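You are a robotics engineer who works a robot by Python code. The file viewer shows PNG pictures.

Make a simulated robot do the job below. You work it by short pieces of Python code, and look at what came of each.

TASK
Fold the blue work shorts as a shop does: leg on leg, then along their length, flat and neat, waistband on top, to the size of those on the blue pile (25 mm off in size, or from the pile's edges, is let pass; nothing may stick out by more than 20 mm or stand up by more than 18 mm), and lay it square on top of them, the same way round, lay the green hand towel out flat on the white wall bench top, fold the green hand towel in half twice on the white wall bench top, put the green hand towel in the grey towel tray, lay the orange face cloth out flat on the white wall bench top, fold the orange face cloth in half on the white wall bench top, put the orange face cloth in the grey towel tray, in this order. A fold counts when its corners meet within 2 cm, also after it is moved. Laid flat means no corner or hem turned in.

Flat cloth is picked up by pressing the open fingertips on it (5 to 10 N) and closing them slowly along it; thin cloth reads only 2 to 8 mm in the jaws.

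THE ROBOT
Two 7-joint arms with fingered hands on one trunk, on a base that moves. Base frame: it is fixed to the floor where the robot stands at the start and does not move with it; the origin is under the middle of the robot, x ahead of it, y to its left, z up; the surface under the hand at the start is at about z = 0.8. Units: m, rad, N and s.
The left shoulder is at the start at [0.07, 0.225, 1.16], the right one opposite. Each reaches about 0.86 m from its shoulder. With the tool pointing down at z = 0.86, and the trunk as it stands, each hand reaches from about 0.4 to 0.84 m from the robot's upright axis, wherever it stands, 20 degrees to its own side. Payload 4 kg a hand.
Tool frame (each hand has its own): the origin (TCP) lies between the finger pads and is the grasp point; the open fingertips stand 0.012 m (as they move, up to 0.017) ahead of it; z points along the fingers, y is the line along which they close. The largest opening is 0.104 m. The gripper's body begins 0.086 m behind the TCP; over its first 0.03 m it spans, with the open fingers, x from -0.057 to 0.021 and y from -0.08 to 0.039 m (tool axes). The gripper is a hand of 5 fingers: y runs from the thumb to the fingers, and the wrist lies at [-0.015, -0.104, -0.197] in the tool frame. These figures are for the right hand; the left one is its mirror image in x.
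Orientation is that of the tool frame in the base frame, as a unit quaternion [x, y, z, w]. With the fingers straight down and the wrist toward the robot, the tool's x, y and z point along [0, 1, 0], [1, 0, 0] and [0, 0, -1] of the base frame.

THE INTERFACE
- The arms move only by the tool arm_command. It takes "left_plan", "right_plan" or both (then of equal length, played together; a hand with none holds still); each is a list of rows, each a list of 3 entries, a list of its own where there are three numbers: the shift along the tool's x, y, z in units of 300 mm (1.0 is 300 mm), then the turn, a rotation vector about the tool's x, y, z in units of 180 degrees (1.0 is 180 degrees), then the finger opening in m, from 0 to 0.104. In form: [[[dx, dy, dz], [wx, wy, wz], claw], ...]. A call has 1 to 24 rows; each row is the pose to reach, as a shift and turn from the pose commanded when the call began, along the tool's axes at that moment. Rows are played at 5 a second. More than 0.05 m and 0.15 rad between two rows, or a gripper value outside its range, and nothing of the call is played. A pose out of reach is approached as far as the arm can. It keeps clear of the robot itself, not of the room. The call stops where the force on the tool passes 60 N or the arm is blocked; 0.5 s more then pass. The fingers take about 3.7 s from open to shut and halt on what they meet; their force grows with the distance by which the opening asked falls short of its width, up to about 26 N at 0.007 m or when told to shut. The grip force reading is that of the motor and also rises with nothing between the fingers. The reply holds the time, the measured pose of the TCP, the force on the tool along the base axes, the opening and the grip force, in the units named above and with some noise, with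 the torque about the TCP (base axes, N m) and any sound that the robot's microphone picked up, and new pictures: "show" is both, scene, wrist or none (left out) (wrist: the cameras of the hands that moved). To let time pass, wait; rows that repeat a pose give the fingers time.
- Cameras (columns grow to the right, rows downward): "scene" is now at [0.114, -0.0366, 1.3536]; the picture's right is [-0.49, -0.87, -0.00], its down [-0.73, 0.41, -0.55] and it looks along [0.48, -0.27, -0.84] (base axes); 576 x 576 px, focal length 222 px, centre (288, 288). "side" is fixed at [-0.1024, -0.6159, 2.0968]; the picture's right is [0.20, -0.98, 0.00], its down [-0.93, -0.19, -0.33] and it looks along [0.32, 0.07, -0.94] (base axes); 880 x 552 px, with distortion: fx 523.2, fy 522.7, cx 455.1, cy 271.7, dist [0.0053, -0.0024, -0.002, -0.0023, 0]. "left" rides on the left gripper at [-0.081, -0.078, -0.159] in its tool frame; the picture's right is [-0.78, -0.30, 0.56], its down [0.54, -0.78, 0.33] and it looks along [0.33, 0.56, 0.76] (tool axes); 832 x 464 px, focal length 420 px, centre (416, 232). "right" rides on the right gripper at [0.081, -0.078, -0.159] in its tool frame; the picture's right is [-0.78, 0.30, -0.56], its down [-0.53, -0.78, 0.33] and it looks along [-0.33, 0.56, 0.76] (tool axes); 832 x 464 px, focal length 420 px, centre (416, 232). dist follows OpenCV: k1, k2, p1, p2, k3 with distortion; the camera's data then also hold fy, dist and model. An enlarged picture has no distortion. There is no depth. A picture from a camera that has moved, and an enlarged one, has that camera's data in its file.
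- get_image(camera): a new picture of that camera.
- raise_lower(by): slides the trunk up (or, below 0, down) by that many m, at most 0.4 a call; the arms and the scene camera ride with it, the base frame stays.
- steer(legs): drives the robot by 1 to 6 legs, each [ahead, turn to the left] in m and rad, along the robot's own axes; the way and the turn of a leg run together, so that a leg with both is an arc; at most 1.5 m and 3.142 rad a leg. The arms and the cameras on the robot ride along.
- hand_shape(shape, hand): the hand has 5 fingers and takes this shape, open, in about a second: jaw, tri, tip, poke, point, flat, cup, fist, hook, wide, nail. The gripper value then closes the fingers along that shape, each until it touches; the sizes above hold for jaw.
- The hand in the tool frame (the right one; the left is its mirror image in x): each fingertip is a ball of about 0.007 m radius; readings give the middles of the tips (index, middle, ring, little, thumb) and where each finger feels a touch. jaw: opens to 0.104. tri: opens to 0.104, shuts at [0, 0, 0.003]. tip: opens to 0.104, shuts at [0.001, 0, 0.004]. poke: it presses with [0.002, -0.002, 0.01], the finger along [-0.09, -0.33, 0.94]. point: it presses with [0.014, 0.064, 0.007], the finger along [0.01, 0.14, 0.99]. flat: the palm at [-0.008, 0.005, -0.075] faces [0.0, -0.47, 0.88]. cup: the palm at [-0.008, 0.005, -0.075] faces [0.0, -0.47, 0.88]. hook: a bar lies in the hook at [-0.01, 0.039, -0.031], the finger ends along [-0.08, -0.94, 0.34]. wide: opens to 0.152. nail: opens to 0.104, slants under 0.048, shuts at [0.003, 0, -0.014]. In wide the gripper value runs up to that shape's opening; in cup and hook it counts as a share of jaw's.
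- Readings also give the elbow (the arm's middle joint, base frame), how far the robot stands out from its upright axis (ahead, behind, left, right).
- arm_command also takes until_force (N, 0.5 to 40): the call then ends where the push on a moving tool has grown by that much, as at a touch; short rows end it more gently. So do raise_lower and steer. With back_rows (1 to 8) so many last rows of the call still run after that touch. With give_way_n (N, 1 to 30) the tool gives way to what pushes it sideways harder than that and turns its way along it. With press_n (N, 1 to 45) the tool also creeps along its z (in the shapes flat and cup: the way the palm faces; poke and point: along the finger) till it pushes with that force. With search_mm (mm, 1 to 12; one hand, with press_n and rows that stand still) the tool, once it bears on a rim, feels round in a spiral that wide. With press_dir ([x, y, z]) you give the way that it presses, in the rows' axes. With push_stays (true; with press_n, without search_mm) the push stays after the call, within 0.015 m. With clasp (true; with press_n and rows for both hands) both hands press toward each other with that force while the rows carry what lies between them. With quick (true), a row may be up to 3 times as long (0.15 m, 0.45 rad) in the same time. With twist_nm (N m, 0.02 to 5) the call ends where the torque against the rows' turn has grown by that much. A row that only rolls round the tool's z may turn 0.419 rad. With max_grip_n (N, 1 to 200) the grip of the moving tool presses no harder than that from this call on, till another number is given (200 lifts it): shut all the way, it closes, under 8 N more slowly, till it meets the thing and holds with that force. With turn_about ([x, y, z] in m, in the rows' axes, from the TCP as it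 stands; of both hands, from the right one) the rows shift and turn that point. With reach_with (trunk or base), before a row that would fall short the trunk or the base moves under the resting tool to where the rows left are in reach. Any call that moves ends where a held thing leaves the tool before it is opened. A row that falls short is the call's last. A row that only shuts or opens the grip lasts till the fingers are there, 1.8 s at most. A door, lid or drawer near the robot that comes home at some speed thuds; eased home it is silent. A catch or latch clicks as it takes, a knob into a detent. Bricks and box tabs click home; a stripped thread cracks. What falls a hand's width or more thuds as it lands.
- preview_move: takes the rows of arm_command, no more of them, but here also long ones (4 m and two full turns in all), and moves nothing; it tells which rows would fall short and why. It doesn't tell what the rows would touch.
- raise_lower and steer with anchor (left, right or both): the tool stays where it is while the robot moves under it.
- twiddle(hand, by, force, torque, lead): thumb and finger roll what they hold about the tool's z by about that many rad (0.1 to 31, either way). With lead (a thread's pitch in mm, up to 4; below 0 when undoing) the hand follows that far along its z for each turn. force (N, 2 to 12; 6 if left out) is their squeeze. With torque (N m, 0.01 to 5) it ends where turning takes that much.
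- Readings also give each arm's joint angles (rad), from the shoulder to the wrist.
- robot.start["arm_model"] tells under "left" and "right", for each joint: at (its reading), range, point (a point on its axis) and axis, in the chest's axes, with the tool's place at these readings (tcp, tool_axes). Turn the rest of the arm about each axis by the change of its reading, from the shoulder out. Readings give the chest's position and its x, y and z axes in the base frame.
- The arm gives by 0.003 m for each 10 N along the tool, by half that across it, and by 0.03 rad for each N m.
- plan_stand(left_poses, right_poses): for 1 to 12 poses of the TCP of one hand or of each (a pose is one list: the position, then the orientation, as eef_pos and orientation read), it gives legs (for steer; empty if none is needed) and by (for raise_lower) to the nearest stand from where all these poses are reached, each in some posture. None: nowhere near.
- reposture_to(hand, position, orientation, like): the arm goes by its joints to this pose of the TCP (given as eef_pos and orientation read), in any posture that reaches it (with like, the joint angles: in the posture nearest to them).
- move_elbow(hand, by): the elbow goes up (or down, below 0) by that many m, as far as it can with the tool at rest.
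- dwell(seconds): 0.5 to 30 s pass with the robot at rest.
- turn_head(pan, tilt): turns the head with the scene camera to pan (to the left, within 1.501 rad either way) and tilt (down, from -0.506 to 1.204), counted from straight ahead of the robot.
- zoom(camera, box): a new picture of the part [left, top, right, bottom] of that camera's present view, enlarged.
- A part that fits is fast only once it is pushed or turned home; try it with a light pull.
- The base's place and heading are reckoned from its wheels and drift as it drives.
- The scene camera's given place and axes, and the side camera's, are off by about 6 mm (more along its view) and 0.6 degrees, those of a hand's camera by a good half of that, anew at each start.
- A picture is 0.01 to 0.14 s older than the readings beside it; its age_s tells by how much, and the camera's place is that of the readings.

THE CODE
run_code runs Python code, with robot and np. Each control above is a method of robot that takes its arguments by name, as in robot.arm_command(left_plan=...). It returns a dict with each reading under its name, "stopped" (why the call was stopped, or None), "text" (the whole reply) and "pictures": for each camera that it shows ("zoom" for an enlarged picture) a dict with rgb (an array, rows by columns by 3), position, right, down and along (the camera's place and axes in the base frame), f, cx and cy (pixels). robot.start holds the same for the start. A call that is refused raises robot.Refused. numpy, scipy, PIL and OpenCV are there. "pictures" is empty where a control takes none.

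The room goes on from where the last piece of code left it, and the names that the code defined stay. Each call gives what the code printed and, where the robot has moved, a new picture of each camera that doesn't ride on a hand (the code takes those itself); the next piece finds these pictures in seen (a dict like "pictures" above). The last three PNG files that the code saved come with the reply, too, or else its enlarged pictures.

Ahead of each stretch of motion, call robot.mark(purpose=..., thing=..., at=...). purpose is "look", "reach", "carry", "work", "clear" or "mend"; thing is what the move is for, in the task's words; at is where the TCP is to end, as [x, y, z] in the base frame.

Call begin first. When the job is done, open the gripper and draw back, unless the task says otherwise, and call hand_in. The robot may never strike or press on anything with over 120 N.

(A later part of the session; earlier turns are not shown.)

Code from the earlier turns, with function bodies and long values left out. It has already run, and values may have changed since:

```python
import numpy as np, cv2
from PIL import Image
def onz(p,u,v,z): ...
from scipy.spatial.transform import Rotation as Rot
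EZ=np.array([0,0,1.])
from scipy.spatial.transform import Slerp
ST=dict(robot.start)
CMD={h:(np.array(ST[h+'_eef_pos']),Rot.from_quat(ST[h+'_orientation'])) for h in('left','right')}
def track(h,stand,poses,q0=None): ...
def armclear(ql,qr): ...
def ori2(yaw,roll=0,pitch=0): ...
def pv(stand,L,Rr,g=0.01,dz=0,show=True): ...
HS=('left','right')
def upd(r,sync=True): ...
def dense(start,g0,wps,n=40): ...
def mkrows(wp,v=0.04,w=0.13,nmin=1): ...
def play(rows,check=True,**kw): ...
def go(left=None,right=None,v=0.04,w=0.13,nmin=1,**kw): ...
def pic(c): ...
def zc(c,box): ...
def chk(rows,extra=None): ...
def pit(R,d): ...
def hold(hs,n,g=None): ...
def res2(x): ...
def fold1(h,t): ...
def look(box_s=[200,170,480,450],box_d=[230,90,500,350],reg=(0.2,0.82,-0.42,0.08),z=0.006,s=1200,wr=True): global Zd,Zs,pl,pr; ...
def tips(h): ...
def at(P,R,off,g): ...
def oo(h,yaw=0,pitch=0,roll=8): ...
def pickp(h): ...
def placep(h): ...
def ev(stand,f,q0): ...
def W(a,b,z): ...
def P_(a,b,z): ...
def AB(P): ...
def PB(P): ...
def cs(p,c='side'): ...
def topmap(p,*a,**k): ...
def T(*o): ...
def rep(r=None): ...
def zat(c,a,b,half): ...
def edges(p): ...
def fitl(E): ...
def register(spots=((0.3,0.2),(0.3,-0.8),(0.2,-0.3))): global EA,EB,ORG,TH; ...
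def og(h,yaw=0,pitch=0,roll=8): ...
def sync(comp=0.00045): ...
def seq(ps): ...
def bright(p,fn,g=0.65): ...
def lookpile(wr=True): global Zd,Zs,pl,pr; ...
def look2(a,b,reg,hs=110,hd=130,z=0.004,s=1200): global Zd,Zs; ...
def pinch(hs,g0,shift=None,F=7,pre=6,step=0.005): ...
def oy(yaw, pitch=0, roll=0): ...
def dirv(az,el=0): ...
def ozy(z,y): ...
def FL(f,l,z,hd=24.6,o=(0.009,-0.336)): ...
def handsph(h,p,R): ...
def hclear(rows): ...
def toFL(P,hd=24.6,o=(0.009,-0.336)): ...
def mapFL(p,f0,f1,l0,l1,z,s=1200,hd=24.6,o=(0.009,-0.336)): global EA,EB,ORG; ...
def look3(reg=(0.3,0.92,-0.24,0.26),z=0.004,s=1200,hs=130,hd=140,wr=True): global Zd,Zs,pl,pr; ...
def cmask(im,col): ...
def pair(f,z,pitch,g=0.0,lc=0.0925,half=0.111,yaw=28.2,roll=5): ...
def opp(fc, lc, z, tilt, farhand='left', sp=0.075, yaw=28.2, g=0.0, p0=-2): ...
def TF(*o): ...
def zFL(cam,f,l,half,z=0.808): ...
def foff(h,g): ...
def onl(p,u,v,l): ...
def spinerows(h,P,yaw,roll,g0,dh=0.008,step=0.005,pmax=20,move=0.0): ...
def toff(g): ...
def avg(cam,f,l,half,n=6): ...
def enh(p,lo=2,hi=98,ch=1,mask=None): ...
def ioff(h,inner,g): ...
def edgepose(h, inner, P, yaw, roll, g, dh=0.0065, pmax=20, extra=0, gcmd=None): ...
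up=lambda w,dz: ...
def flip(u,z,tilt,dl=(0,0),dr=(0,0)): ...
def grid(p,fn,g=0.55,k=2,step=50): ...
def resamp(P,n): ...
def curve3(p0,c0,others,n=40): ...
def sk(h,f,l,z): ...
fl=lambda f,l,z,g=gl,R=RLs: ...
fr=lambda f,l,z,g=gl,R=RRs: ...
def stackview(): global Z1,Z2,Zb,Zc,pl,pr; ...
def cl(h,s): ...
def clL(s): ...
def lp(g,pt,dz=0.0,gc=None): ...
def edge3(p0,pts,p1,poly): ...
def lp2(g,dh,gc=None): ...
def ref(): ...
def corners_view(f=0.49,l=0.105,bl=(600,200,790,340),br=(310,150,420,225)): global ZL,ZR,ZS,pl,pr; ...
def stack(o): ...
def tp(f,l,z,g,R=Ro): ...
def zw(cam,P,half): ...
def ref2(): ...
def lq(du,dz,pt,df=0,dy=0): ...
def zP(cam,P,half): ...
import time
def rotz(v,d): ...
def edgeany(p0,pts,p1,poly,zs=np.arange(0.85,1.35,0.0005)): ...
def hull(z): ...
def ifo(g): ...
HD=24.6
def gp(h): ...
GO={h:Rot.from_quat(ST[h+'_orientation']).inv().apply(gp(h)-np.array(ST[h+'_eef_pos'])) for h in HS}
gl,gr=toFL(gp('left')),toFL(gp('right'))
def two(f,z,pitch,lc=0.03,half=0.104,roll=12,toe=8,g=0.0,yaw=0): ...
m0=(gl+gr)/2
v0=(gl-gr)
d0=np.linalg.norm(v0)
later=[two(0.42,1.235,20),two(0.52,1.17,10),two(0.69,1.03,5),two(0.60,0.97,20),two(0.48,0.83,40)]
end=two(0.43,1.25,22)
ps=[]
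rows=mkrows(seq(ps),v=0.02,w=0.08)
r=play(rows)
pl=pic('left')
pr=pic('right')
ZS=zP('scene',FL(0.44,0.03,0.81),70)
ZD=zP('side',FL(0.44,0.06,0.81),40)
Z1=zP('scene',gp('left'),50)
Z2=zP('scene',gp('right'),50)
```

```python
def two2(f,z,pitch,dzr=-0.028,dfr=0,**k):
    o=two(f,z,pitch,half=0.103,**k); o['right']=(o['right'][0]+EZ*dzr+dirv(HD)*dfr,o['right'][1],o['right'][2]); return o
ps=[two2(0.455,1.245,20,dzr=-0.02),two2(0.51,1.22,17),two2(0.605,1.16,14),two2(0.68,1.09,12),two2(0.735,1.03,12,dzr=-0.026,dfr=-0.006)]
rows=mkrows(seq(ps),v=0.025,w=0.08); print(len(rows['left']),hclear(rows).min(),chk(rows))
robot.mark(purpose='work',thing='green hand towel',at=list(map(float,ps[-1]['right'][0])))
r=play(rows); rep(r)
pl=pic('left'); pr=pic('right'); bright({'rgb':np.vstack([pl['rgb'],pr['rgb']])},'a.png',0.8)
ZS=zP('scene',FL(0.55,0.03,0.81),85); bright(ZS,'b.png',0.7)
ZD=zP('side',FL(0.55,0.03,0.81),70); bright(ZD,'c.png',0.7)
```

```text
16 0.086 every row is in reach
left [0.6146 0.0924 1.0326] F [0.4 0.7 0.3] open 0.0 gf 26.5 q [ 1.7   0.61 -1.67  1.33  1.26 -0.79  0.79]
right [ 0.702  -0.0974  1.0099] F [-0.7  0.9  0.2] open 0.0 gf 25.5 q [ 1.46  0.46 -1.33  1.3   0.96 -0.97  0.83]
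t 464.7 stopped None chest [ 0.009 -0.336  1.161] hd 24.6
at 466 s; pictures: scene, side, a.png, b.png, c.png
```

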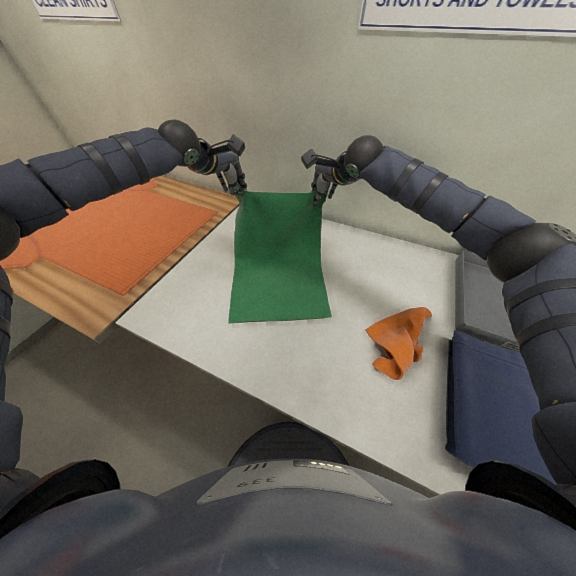

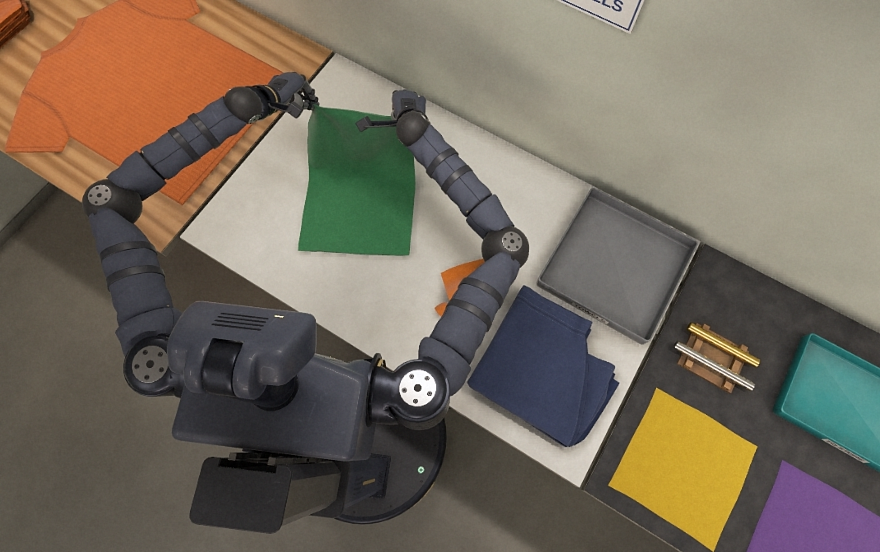

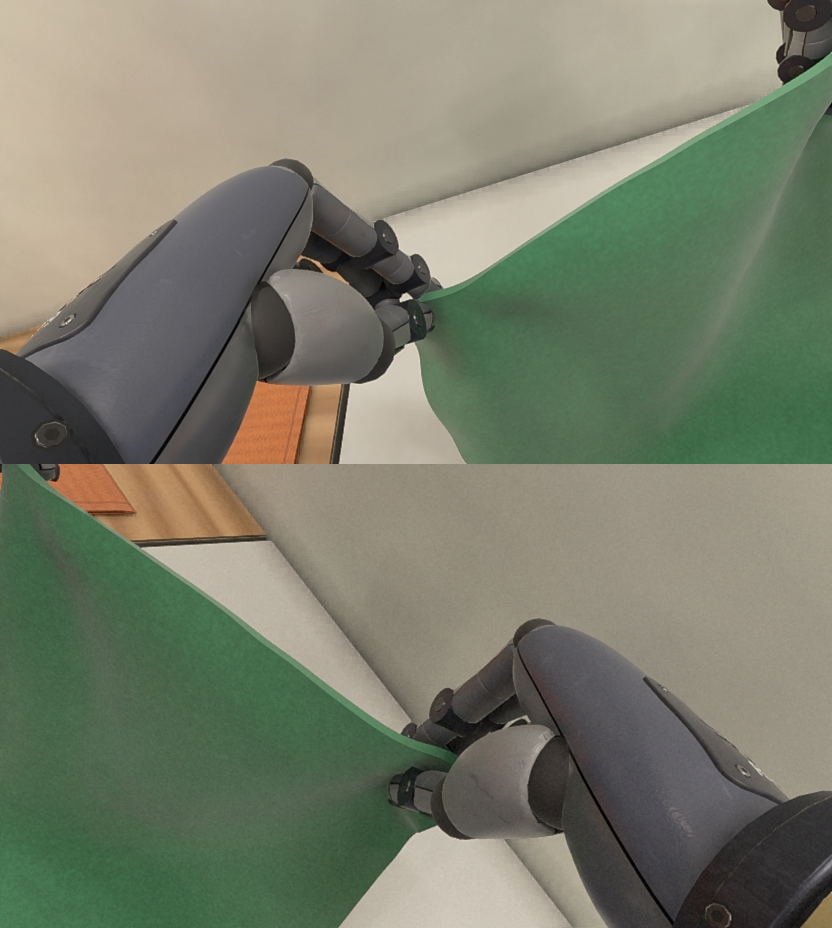

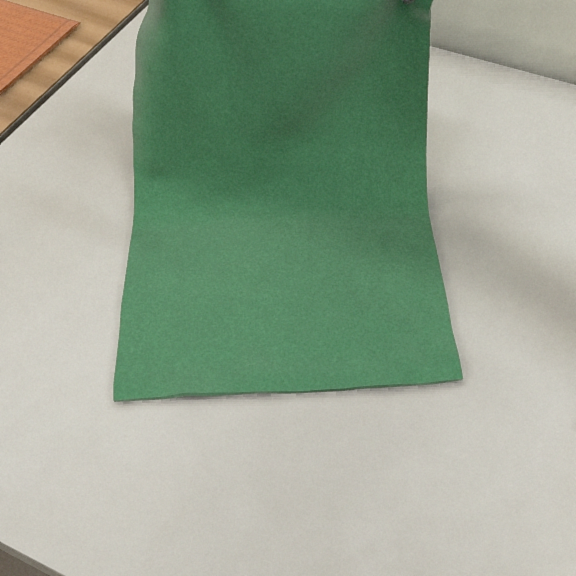

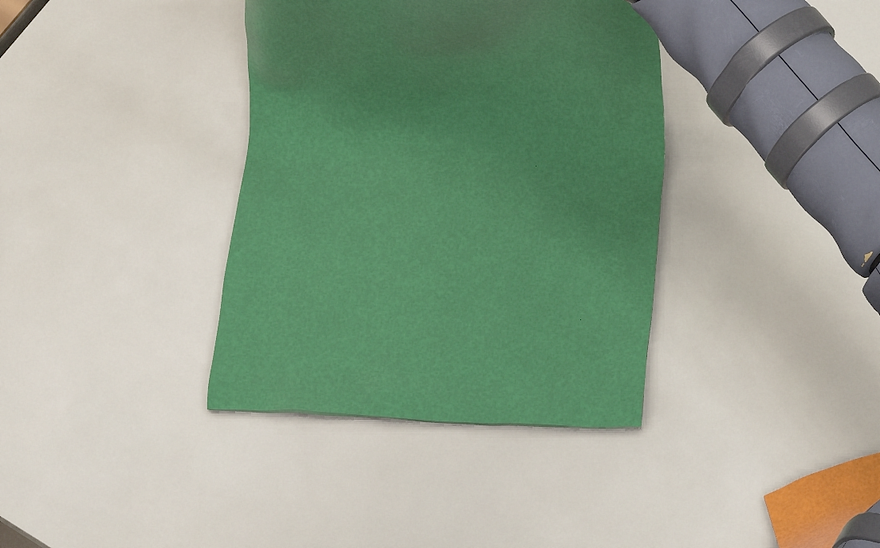

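```python
cl=TF((ZS,113,400),(ZD,207,409)); cr=TF((ZS,462,378),(ZD,642,428))
print(toFL(onz(ZS,113,400,0.805)),toFL(onz(ZD,207,409,0.805)),toFL(onz(ZS,462,378,0.805)),toFL(onz(ZD,642,428,0.805)))
print(np.linalg.norm(cl-cr),np.degrees(np.arctan2(-(cl-cr)[0],(cl-cr)[1])))
print('left side',toFL(onz(ZS,132,235,0.805)),'right side',toFL(onz(ZS,436,250,0.805)))
```

```text
[0.4377 0.1739 0.8021] [0.0005 0.0005]
[ 0.4615 -0.1214  0.7973] [0.0013 0.0013]
[0.43639063 0.17350938 0.805     ] [0.43651067 0.17229722 0.805     ] [ 0.45823251 -0.11911826  0.805     ] [ 0.45742322 -0.12308273  0.805     ]
0.29621163165561043 4.596657716495838
left side [0.61894498 0.18561914 0.805     ] right side [ 0.60035153 -0.1105844   0.805     ]
at 466 s; pictures: none, as the robot has not moved
```

```python
def two3(L,Rg,pitch,yaw=0,roll=12,toe=8,g=0.0):
    e=dirv(HD+yaw+90); o={}
    for h,s,P in (('left',1,L),('right',-1,Rg)):
        R=Rot.from_rotvec(-e*np.radians(pitch))*oy(HD+yaw-s*toe,0,-s*roll); o[h]=at(FL(*P),R,GO[h],g)
    return o
ps=[two3((0.66,0.134,1.015),(0.668,-0.072,0.988),16,1),two3((0.56,0.134,0.975),(0.585,-0.0715,0.953),24,3),two3((0.485,0.133,0.905),(0.522,-0.0715,0.892),33,4),two3((0.451,0.132,0.845),(0.494,-0.0715,0.845),38,4,roll=8,toe=4)]
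for p in ps: print(np.linalg.norm(p['left'][0]+p['left'][1].apply(GO['left'])-p['right'][0]-p['right'][1].apply(GO['right'])).round(4),end=' ')
rows=mkrows(seq(ps),v=0.025,w=0.08); print(len(rows['left']),hclear(rows).min(),chk(rows))
robot.mark(purpose='work',thing='green hand towel',at=list(map(float,ps[-1]['right'][0])))
r=play(rows); rep(r)
ZL=zw('left',FL(0.45,0.14,0.82),130); ZR=zw('right',FL(0.47,-0.09,0.82),130); bright({'rgb':np.vstack([ZL['rgb'],ZR['rgb']])},'a.png',0.7)
ZS=zP('scene',FL(0.55,0.03,0.81),85); bright(ZS,'b.png',0.7)
ZD=zP('side',FL(0.55,0.03,0.81),70); bright(ZD,'c.png',0.7)
```

```text
0.2079 0.2082 0.2082 0.208 15 0.052 every row is in reach
left [ 0.3557 -0.0273  0.8459] F [-0.1  1.9  1. ] open 0.0 gf 26.4 q [ 0.99  0.88 -1.95  2.33 -0.62 -1.5   1.89]
right [ 0.4867 -0.1947  0.8494] F [-0.6  0.1  1.6] open 0.0 gf 26.1 q [ 0.72  0.76 -1.48  2.18 -0.54 -1.19  1.6 ]
t 469.0 stopped None chest [ 0.009 -0.336  1.162] hd 24.6
at 470 s; pictures: scene, side, a.png, b.png, c.png
```

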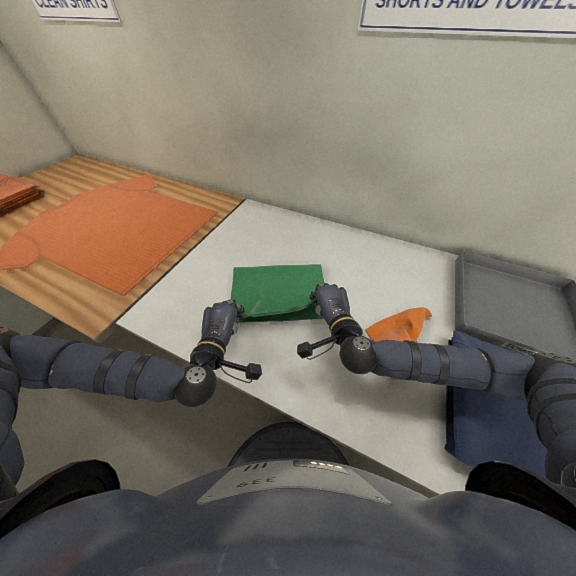

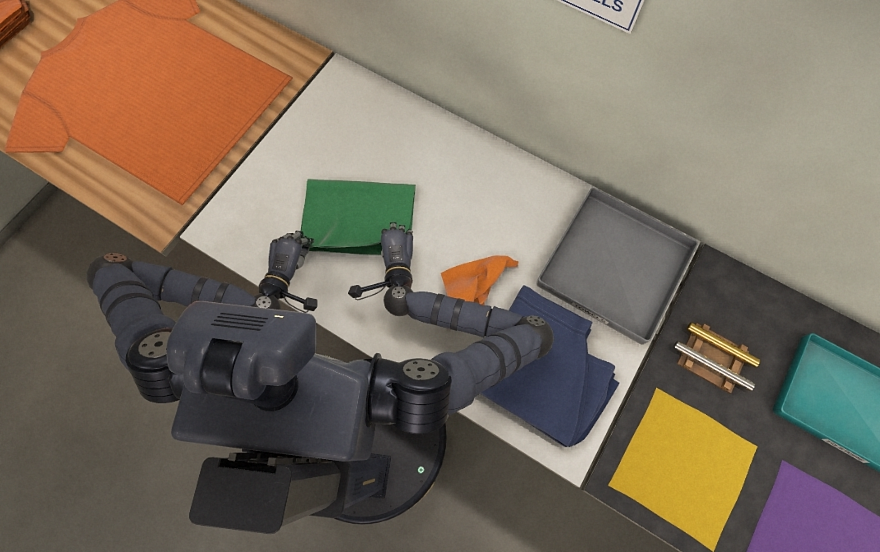

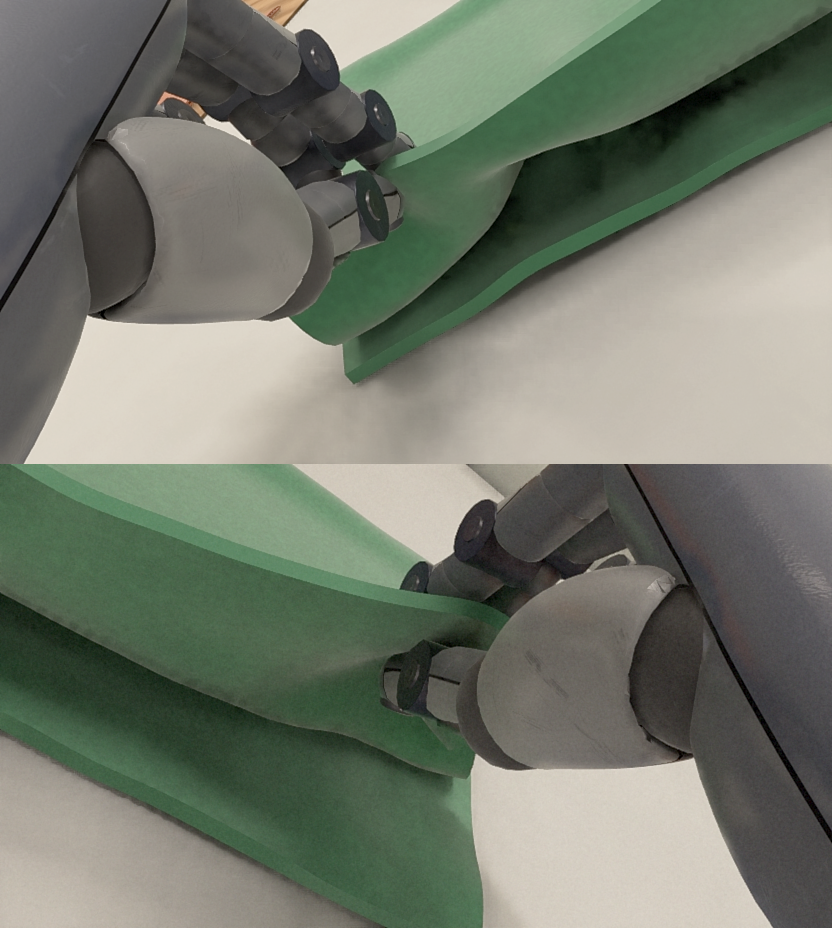

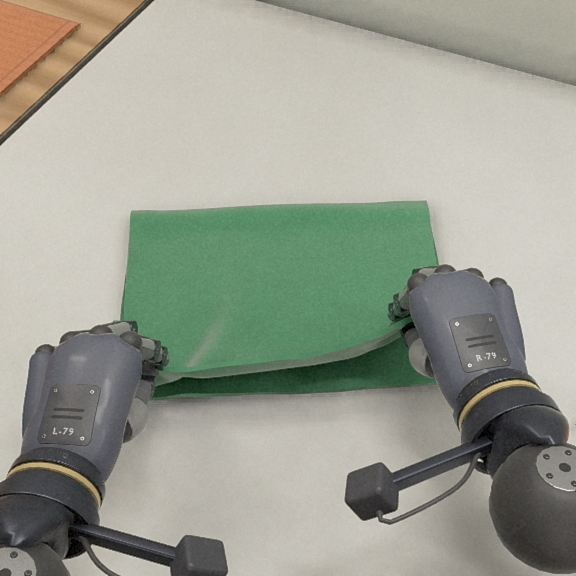

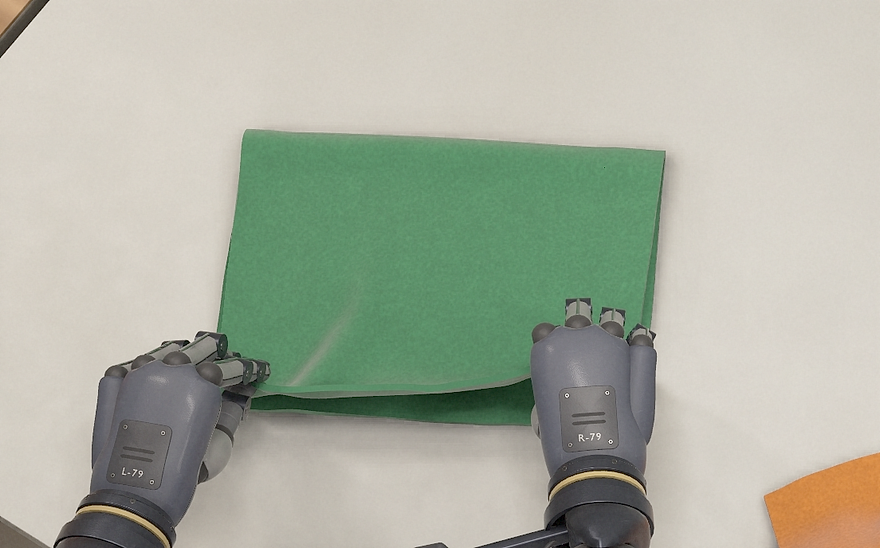

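```python
fl_=TF((ZS,131,211),(ZD,245,130)); fr_=TF((ZS,427,201),(ZD,665,151))
print(toFL(onz(ZD,245,130,0.814)),toFL(onz(ZD,665,151,0.814)))
print('hem left corner',toFL(onz(ZL,350,380,0.803)))
print(np.linalg.norm((fl_-cl)[:2]),np.linalg.norm((fr_-cr)[:2]))
Image.fromarray(mapFL(ZD,0.40,0.72,-0.16,0.22,0.812,2400)).save('a.png')
E=edgeany(ZL,[(440,150),(500,110),(560,68),(650,5)],ZD,[(250,395),(300,393),(400,392),(480,388),(530,376)])
E=edgeany(ZR,[(60,25),(200,82),(300,115),(400,138)],ZD,[(250,395),(300,393),(400,392),(480,388),(530,376),(560,366)])
```

```text
[0.6467 0.1895 0.8109] [0.0006 0.0006]
[ 0.6695 -0.1085  0.8025] [0. 0.]
[0.64491861 0.18768998 0.814     ] [ 0.66333144 -0.11016631  0.814     ]
hem left corner [0.43755401 0.1732133  0.803     ]
0.20956278554905838 0.20841785870139184
[0.4363 0.1131 0.8507] 0.2 | [0.4384 0.0963 0.851 ] 0.4 | [0.4406 0.0797 0.8516] 0.2 | [0.443  0.0557 0.8529] 0.2 | 
[0.4467 0.0118 0.8584] 0.2 | [ 0.4499 -0.0139  0.8624] 0.2 | [ 0.4528 -0.0326  0.8665] 0.3 | [ 0.4587 -0.0516  0.8715] 0.2 |
at 470 s; pictures: a.png
```

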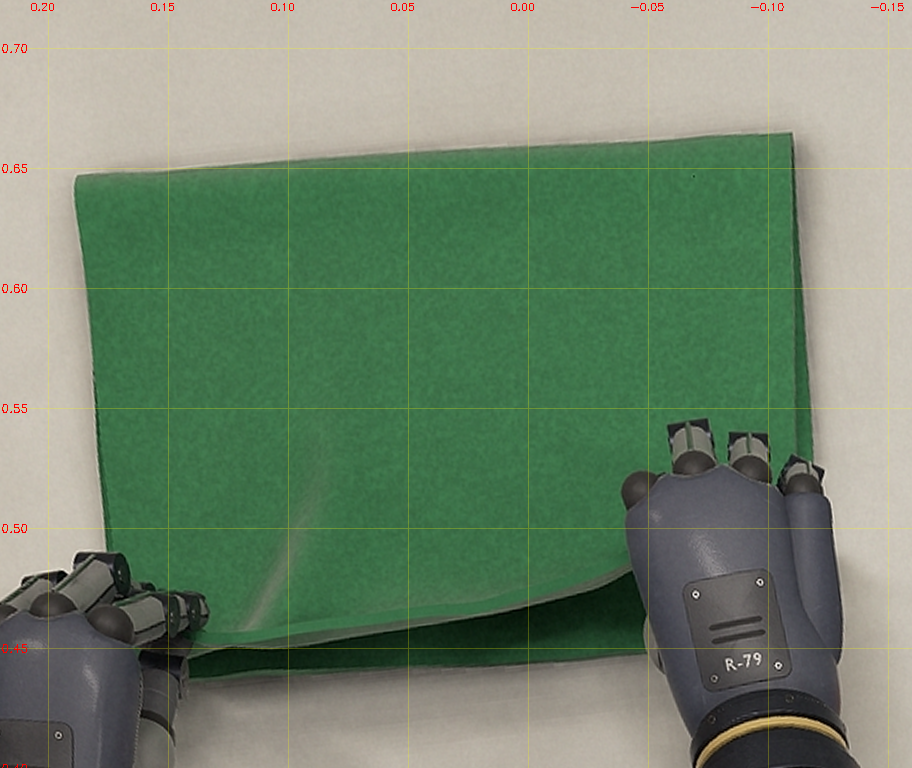

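```python
def sp(L,Rg,d=0.2095):
    L=np.array(L);Rg=np.array(Rg); dl=np.sqrt(d**2-(L[0]-Rg[0])**2-(L[1]-Rg[1])**2); lc=0.0295+(L[0]-0.45)*0.03
    return (L[0],lc+dl/2,L[1]),(Rg[0],lc-dl/2,Rg[1])
P=[((0.478,0.905),(0.519,0.895),32,4),((0.522,0.965),(0.558,0.945),26,4),((0.588,1.003),(0.615,0.978),19,4),((0.665,0.995),(0.686,0.968),14,4),((0.668,0.975),(0.688,0.949),15,4),((0.603,0.955),(0.630,0.932),22,4),((0.538,0.915),(0.570,0.898),30,4),((0.492,0.873),(0.531,0.866),36,4),((0.467,0.842),(0.510,0.842),38,4)]
ps=[two3(*sp(l,r_),pt,yw,roll=9,toe=5) for l,r_,pt,yw in P]
rows=mkrows(seq(ps),v=0.028,w=0.08); print(len(rows['left']),hclear(rows).min())
robot.mark(purpose='mend',thing='green hand towel',at=list(map(float,ps[-1]['right'][0])))
r=play(rows); rep(r)
ZL=zw('left',FL(0.45,0.14,0.82),130); ZR=zw('right',FL(0.47,-0.09,0.82),130); bright({'rgb':np.vstack([ZL['rgb'],ZR['rgb']])},'a.png',0.7)
ZS=zP('scene',FL(0.55,0.03,0.81),85); bright(ZS,'b.png',0.7)
ZD=zP('side',FL(0.55,0.03,0.81),70); Image.fromarray(mapFL(ZD,0.40,0.72,-0.16,0.22,0.812,2400)).save('c.png')
```

```text
21 0.057
left [ 0.3698 -0.0208  0.8424] F [-0.5  1.9  1.3] open 0.0 gf 26.2 q [ 0.96  0.9  -1.87  2.29 -0.61 -1.39  1.88]
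right [ 0.5016 -0.189   0.8459] F [-1.2  0.6  1.8] open 0.0 gf 25.6 q [ 0.68  0.76 -1.41  2.13 -0.52 -1.09  1.57]
t 474.4 stopped None chest [ 0.01  -0.336  1.162] hd 24.6
at 474 s; pictures: scene, side, a.png, b.png, c.png
```

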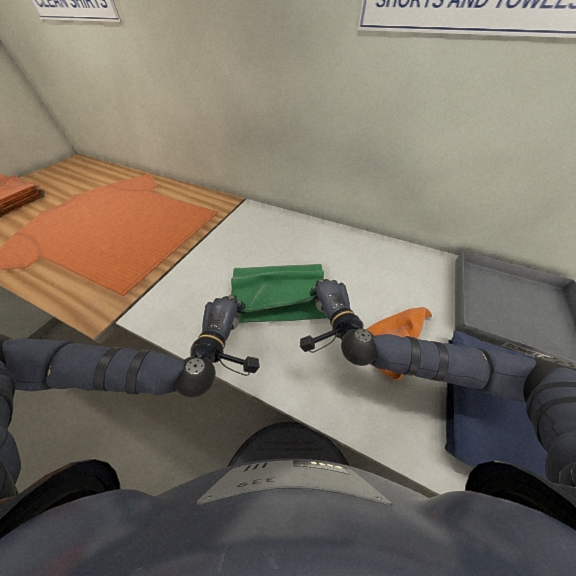

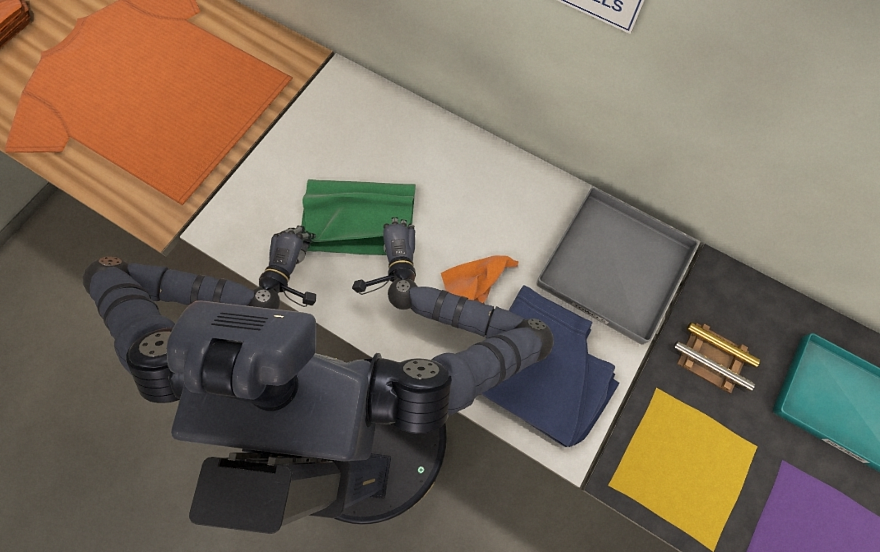

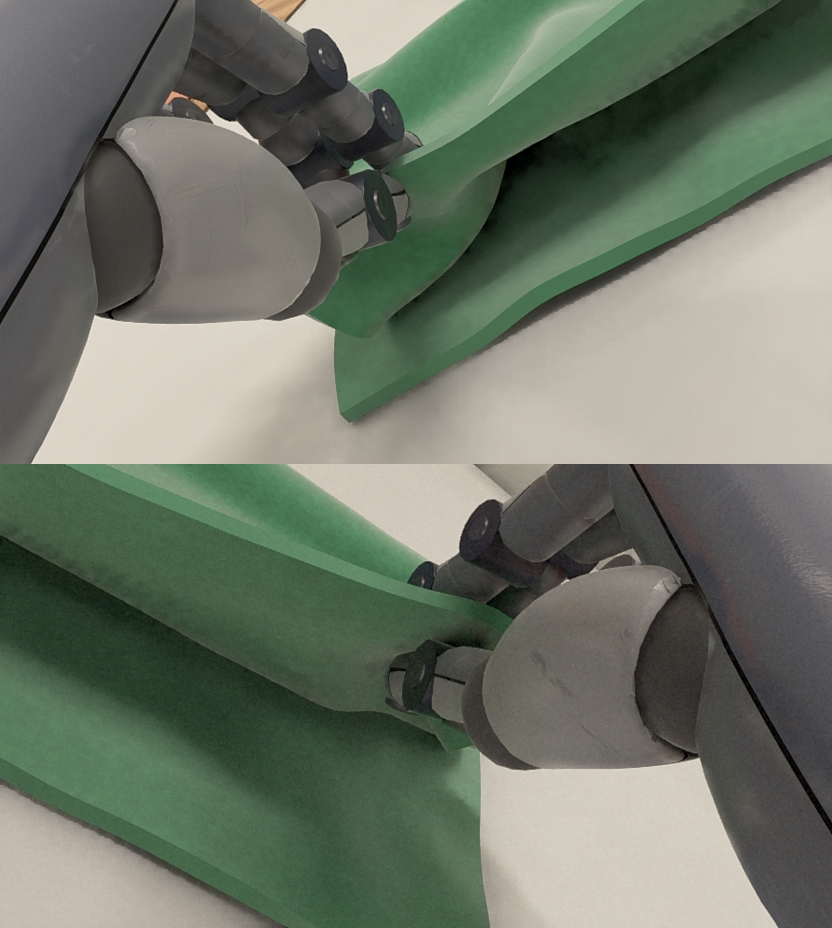

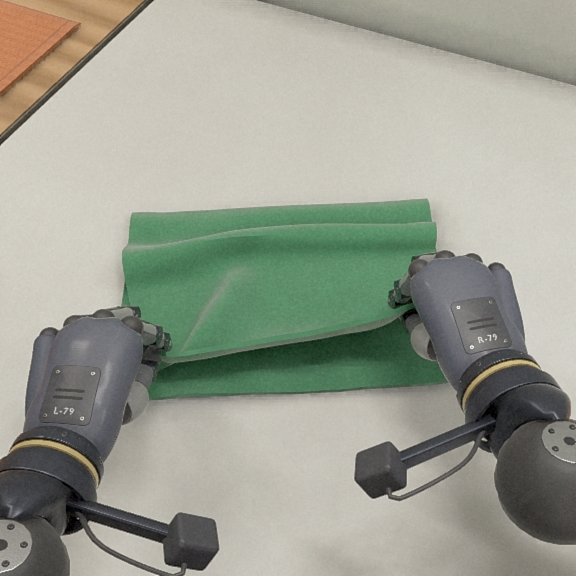

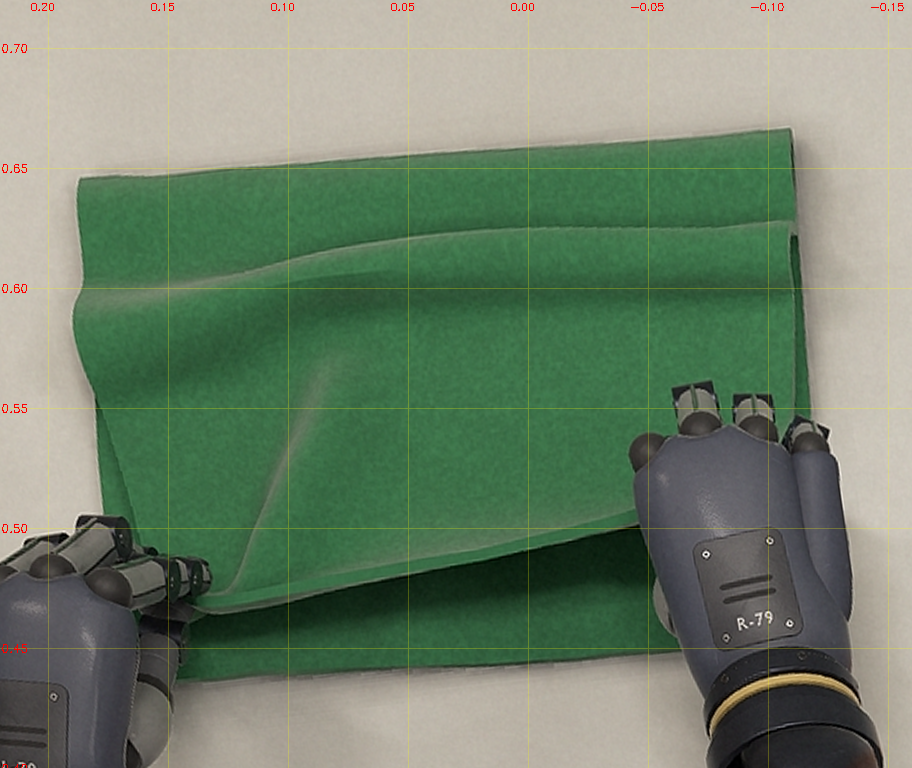

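```python
P=[((0.465,0.91),(0.505,0.902),32,4),((0.515,0.988),(0.548,0.968),26,4),((0.60,1.04),(0.622,1.013),19,3),((0.69,1.048),(0.70,1.021),14,2),((0.7455,1.0195),(0.742,0.9935),12,1)]
ps=[two3(*sp(l,r_),pt,yw,roll=11,toe=7) for l,r_,pt,yw in P]
rows=mkrows(seq(ps),v=0.028,w=0.08); print(len(rows['left']),hclear(rows).min())
robot.mark(purpose='mend',thing='green hand towel',at=list(map(float,ps[-1]['right'][0])))
r=play(rows); rep(r)
ZS=zP('scene',FL(0.55,0.03,0.81),85); bright(ZS,'b.png',0.7)
ZD=zP('side',FL(0.55,0.03,0.81),70); bright(ZD,'c.png',0.7)
```

```text
16 0.07
left [0.6211 0.1045 1.0213] F [-1.   0.4  0. ] open 0.0 gf 25.9 q [ 1.61  0.6  -1.55  1.3   1.17 -0.84  0.78]
right [ 0.7113 -0.0847  0.9985] F [-0.4 -0.5 -0.1] open 0.0 gf 25.8 q [ 1.38  0.39 -1.21  1.23  0.88 -1.    0.76]
t 478.7 stopped None chest [ 0.009 -0.336  1.16 ] hd 24.6
at 479 s; pictures: scene, side, b.png, c.png
```

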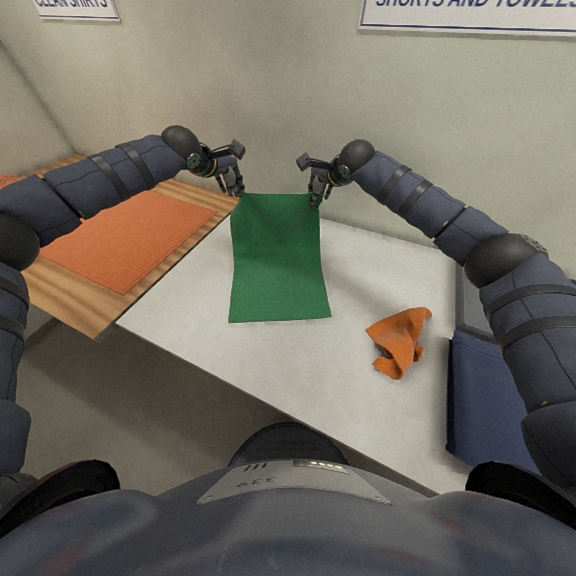

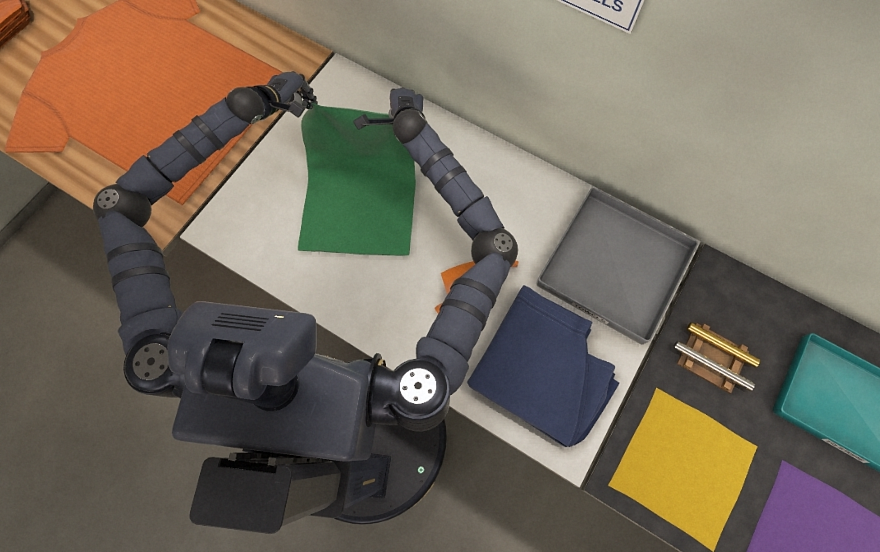

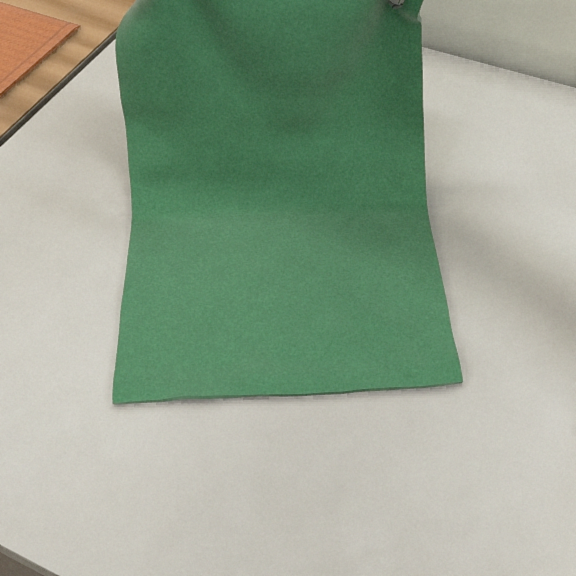

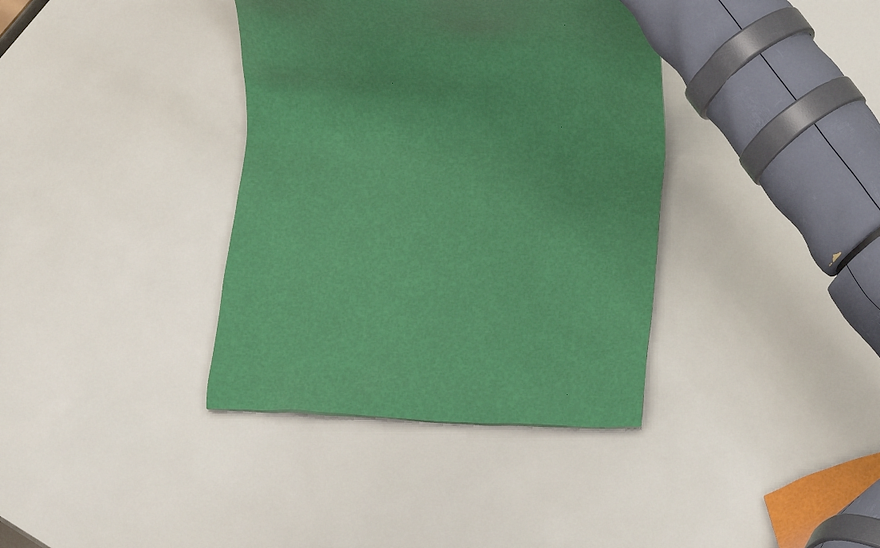

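```python
P=[((0.6705,1.0045),(0.680,0.9775),16,2),((0.5705,0.9645),(0.5965,0.9425),24,3),((0.498,0.896),(0.535,0.883),33,4),((0.465,0.842),(0.508,0.842),38,4)]
ps=[two3(*sp(l,r_),pt,yw,roll=10,toe=6) for l,r_,pt,yw in P]
rows=mkrows(seq(ps),v=0.025,w=0.08); print(len(rows['left']),hclear(rows).min())
robot.mark(purpose='work',thing='green hand towel',at=list(map(float,ps[-1]['right'][0])))
r=play(rows); rep(r)
ZL=zw('left',FL(0.45,0.14,0.82),130); ZR=zw('right',FL(0.47,-0.09,0.82),130); bright({'rgb':np.vstack([ZL['rgb'],ZR['rgb']])},'a.png',0.7)
ZS=zP('scene',FL(0.55,0.03,0.81),85); bright(ZS,'b.png',0.7)
ZD=zP('side',FL(0.55,0.03,0.81),70); Image.fromarray(mapFL(ZD,0.40,0.72,-0.16,0.22,0.812,2400)).save('c.png')
```

```text
15 0.07
left [ 0.3689 -0.021   0.8421] F [-0.   0.9  0.6] open 0.0 gf 25.8 q [ 0.92  0.93 -1.83  2.3  -0.62 -1.35  1.86]
right [ 0.4991 -0.1898  0.8462] F [ 0.4 -0.4  2. ] open 0.0 gf 26.4 q [ 0.68  0.77 -1.4   2.14 -0.52 -1.06  1.57]
t 482.8 stopped None chest [ 0.01  -0.336  1.162] hd 24.6
at 483 s; pictures: scene, side, a.png, b.png, c.png
```

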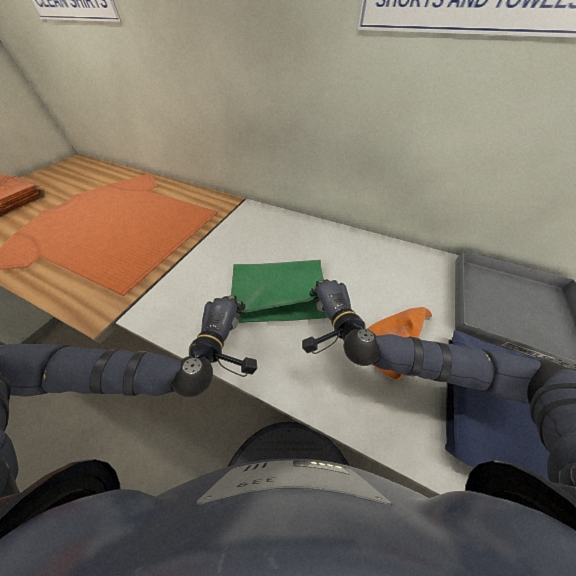

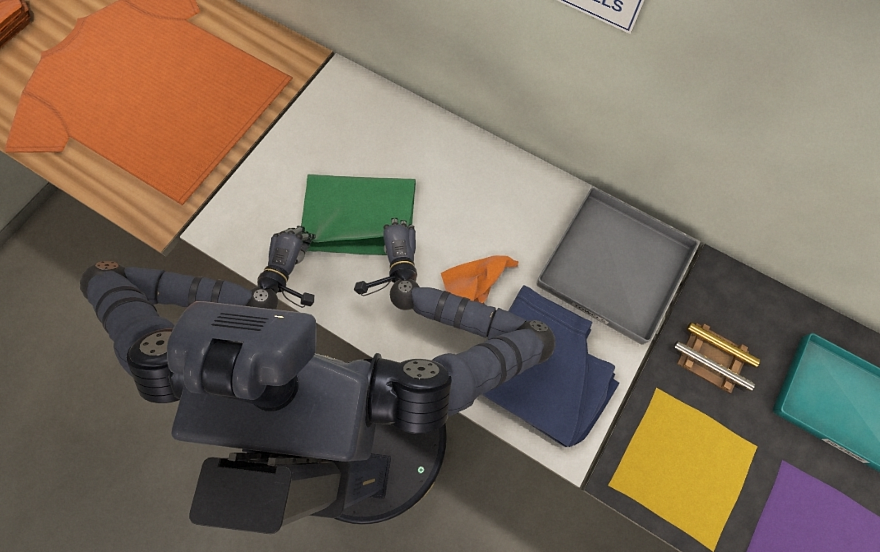

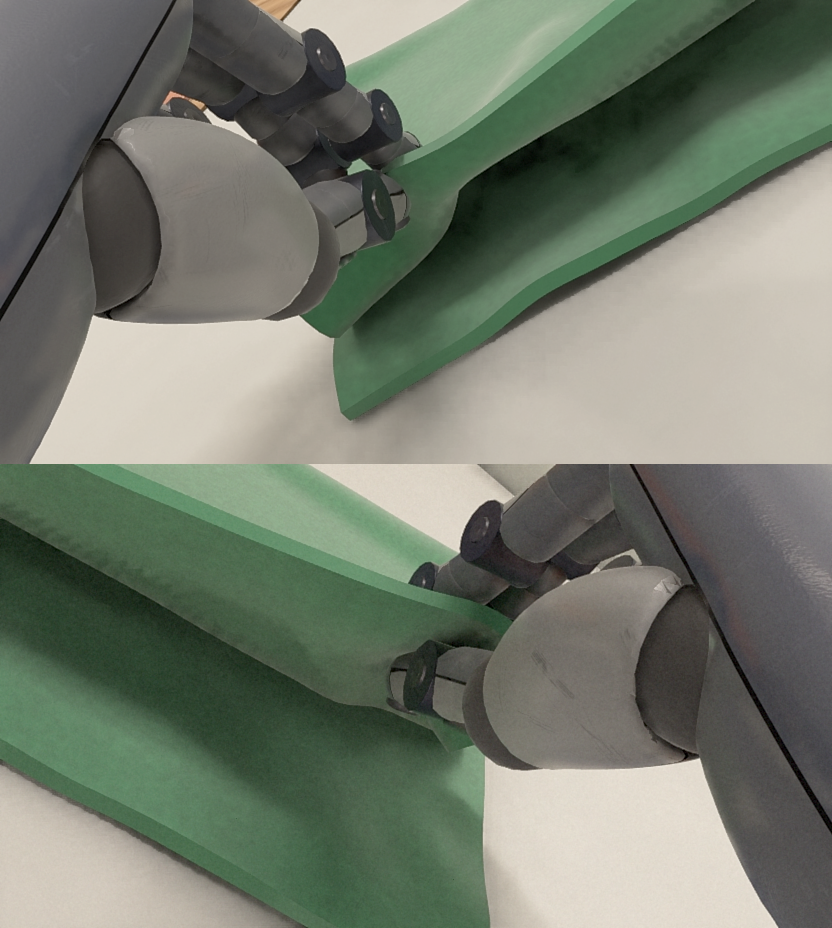

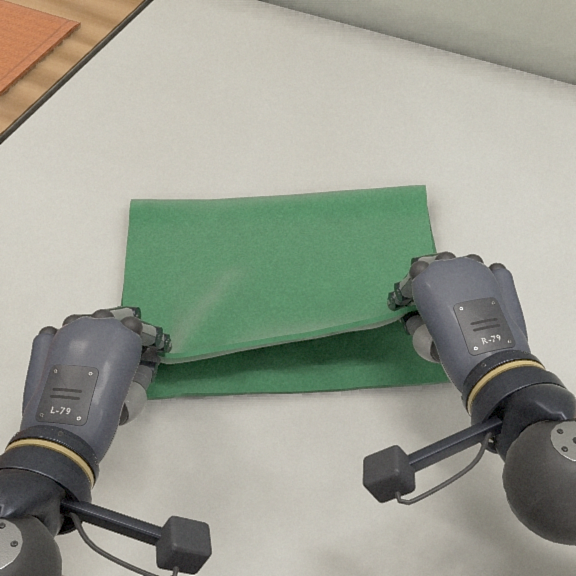

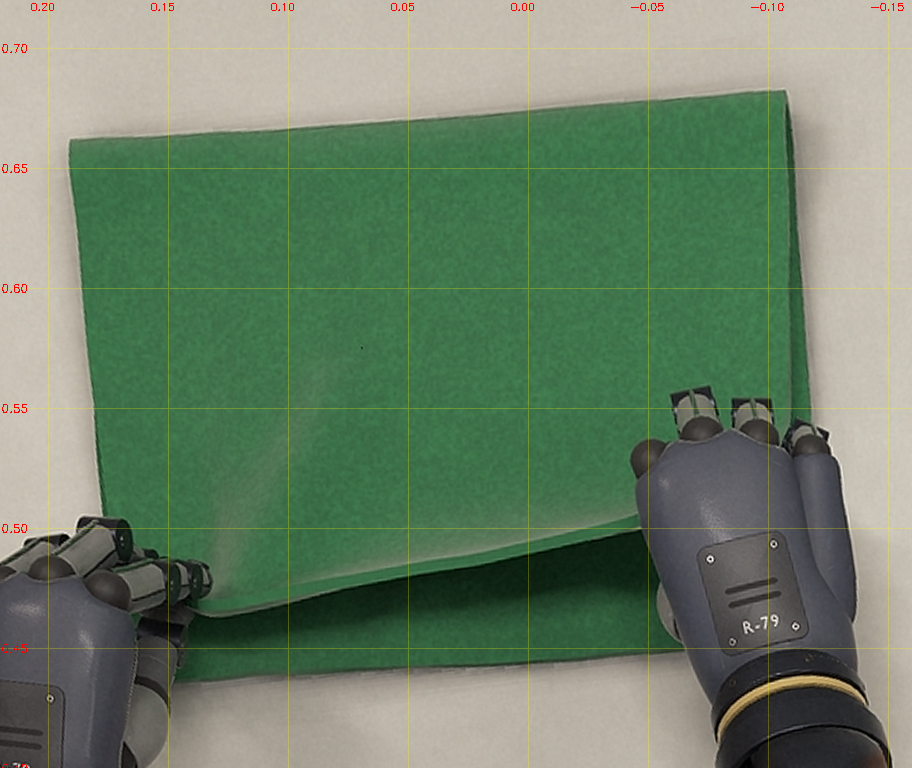

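```python
P=[((0.456,0.832),(0.500,0.832),40,4),((0.449,0.824),(0.494,0.824),40,4)]
ps=[two3(*sp(l,r_),pt,yw,roll=6,toe=2) for l,r_,pt,yw in P]
robot.mark(purpose='work',thing='green hand towel',at=list(map(float,ps[-1]['right'][0])))
r=play(mkrows(seq(ps),v=0.008,w=0.06)); rep(r)
Pf={h:CMD[h][0]+CMD[h][1].apply(foff(h,0)) for h in HS}; print({h:toFL(Pf[h]).round(4) for h in HS})
def rel(g,pt,dz=0,df=0,roll=6,toe=2,yaw=4):
    e=dirv(HD+yaw+90); return {h:at(Pf[h]+EZ*dz+dirv(HD+yaw)*df,Rot.from_rotvec(-e*np.radians(pt))*oy(HD+yaw-s*toe,0,-s*roll),foff(h,g),g) for h,s in (('left',1),('right',-1))}
ps=[rel(0.008,33),rel(0.016,26),rel(0.024,20),rel(0.032,16),rel(0.040,13),rel(0.048,11),rel(0.056,9.5)]
for p in ps: print(np.round(toFL(p['right'][0]+p['right'][1].apply(toff(p['right'][2]))),3),end=' ')
print(hclear(seq(ps)))
```

```text
left [ 0.3542 -0.0295  0.8243] F [-1.   1.7  1.1] open 0.0 gf 25.4 q [ 0.83  0.84 -1.86  2.26 -0.72 -1.53  1.87]
right [ 0.4875 -0.1955  0.828 ] F [0.  0.  1.7] open 0.0 gf 26.5 q [ 0.58  0.71 -1.41  2.11 -0.66 -1.19  1.6 ]
t 484.0 stopped None chest [ 0.009 -0.336  1.162] hd 24.6
{'left': array([0.4512, 0.1455, 0.8246]), 'right': array([ 0.5022, -0.0814,  0.8296])}
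[ 0.481 -0.073  0.819] [ 0.472 -0.074  0.818] [ 0.464 -0.075  0.818] [ 0.456 -0.075  0.819] [ 0.447 -0.076  0.819] [ 0.439 -0.077  0.82 ] [ 0.431 -0.078  0.82 ] [0.037 0.037 0.037 0.037 0.038 0.038 0.038]
at 484 s; pictures: scene, side
```

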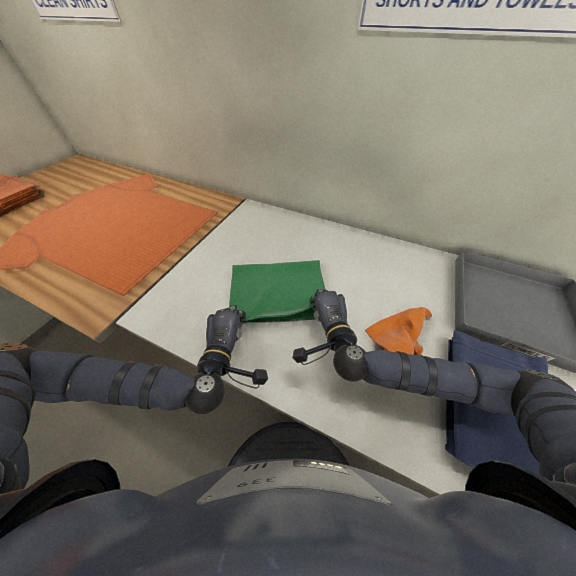

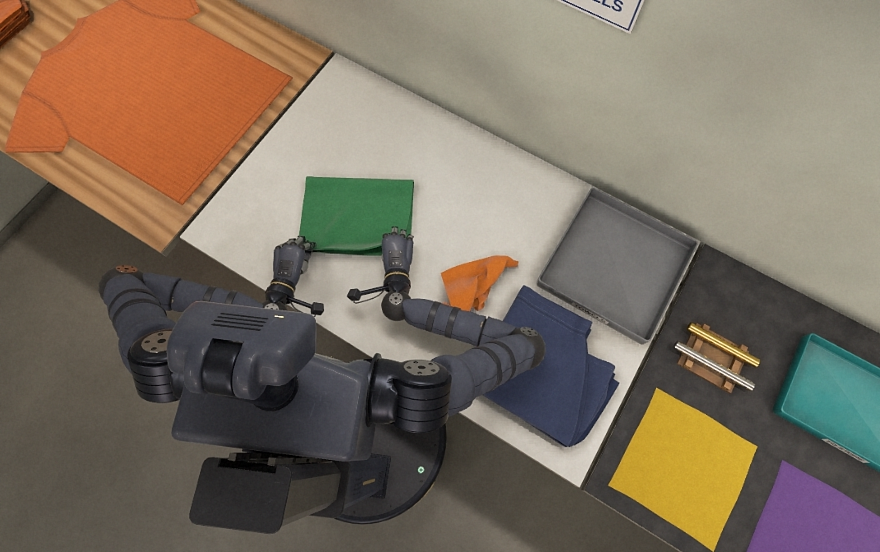

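```python
ZL=zw('left',FL(0.45,0.14,0.82),130); ZR=zw('right',FL(0.47,-0.09,0.82),130); bright({'rgb':np.vstack([ZL['rgb'],ZR['rgb']])},'a.png',0.7)
ZS=zP('scene',FL(0.55,0.03,0.81),85); bright(ZS,'b.png',0.7)
ZD=zP('side',FL(0.55,0.03,0.81),70); Image.fromarray(mapFL(ZD,0.40,0.72,-0.16,0.22,0.812,2400)).save('c.png')
```

```text
at 484 s; pictures: a.png, b.png, c.png
```

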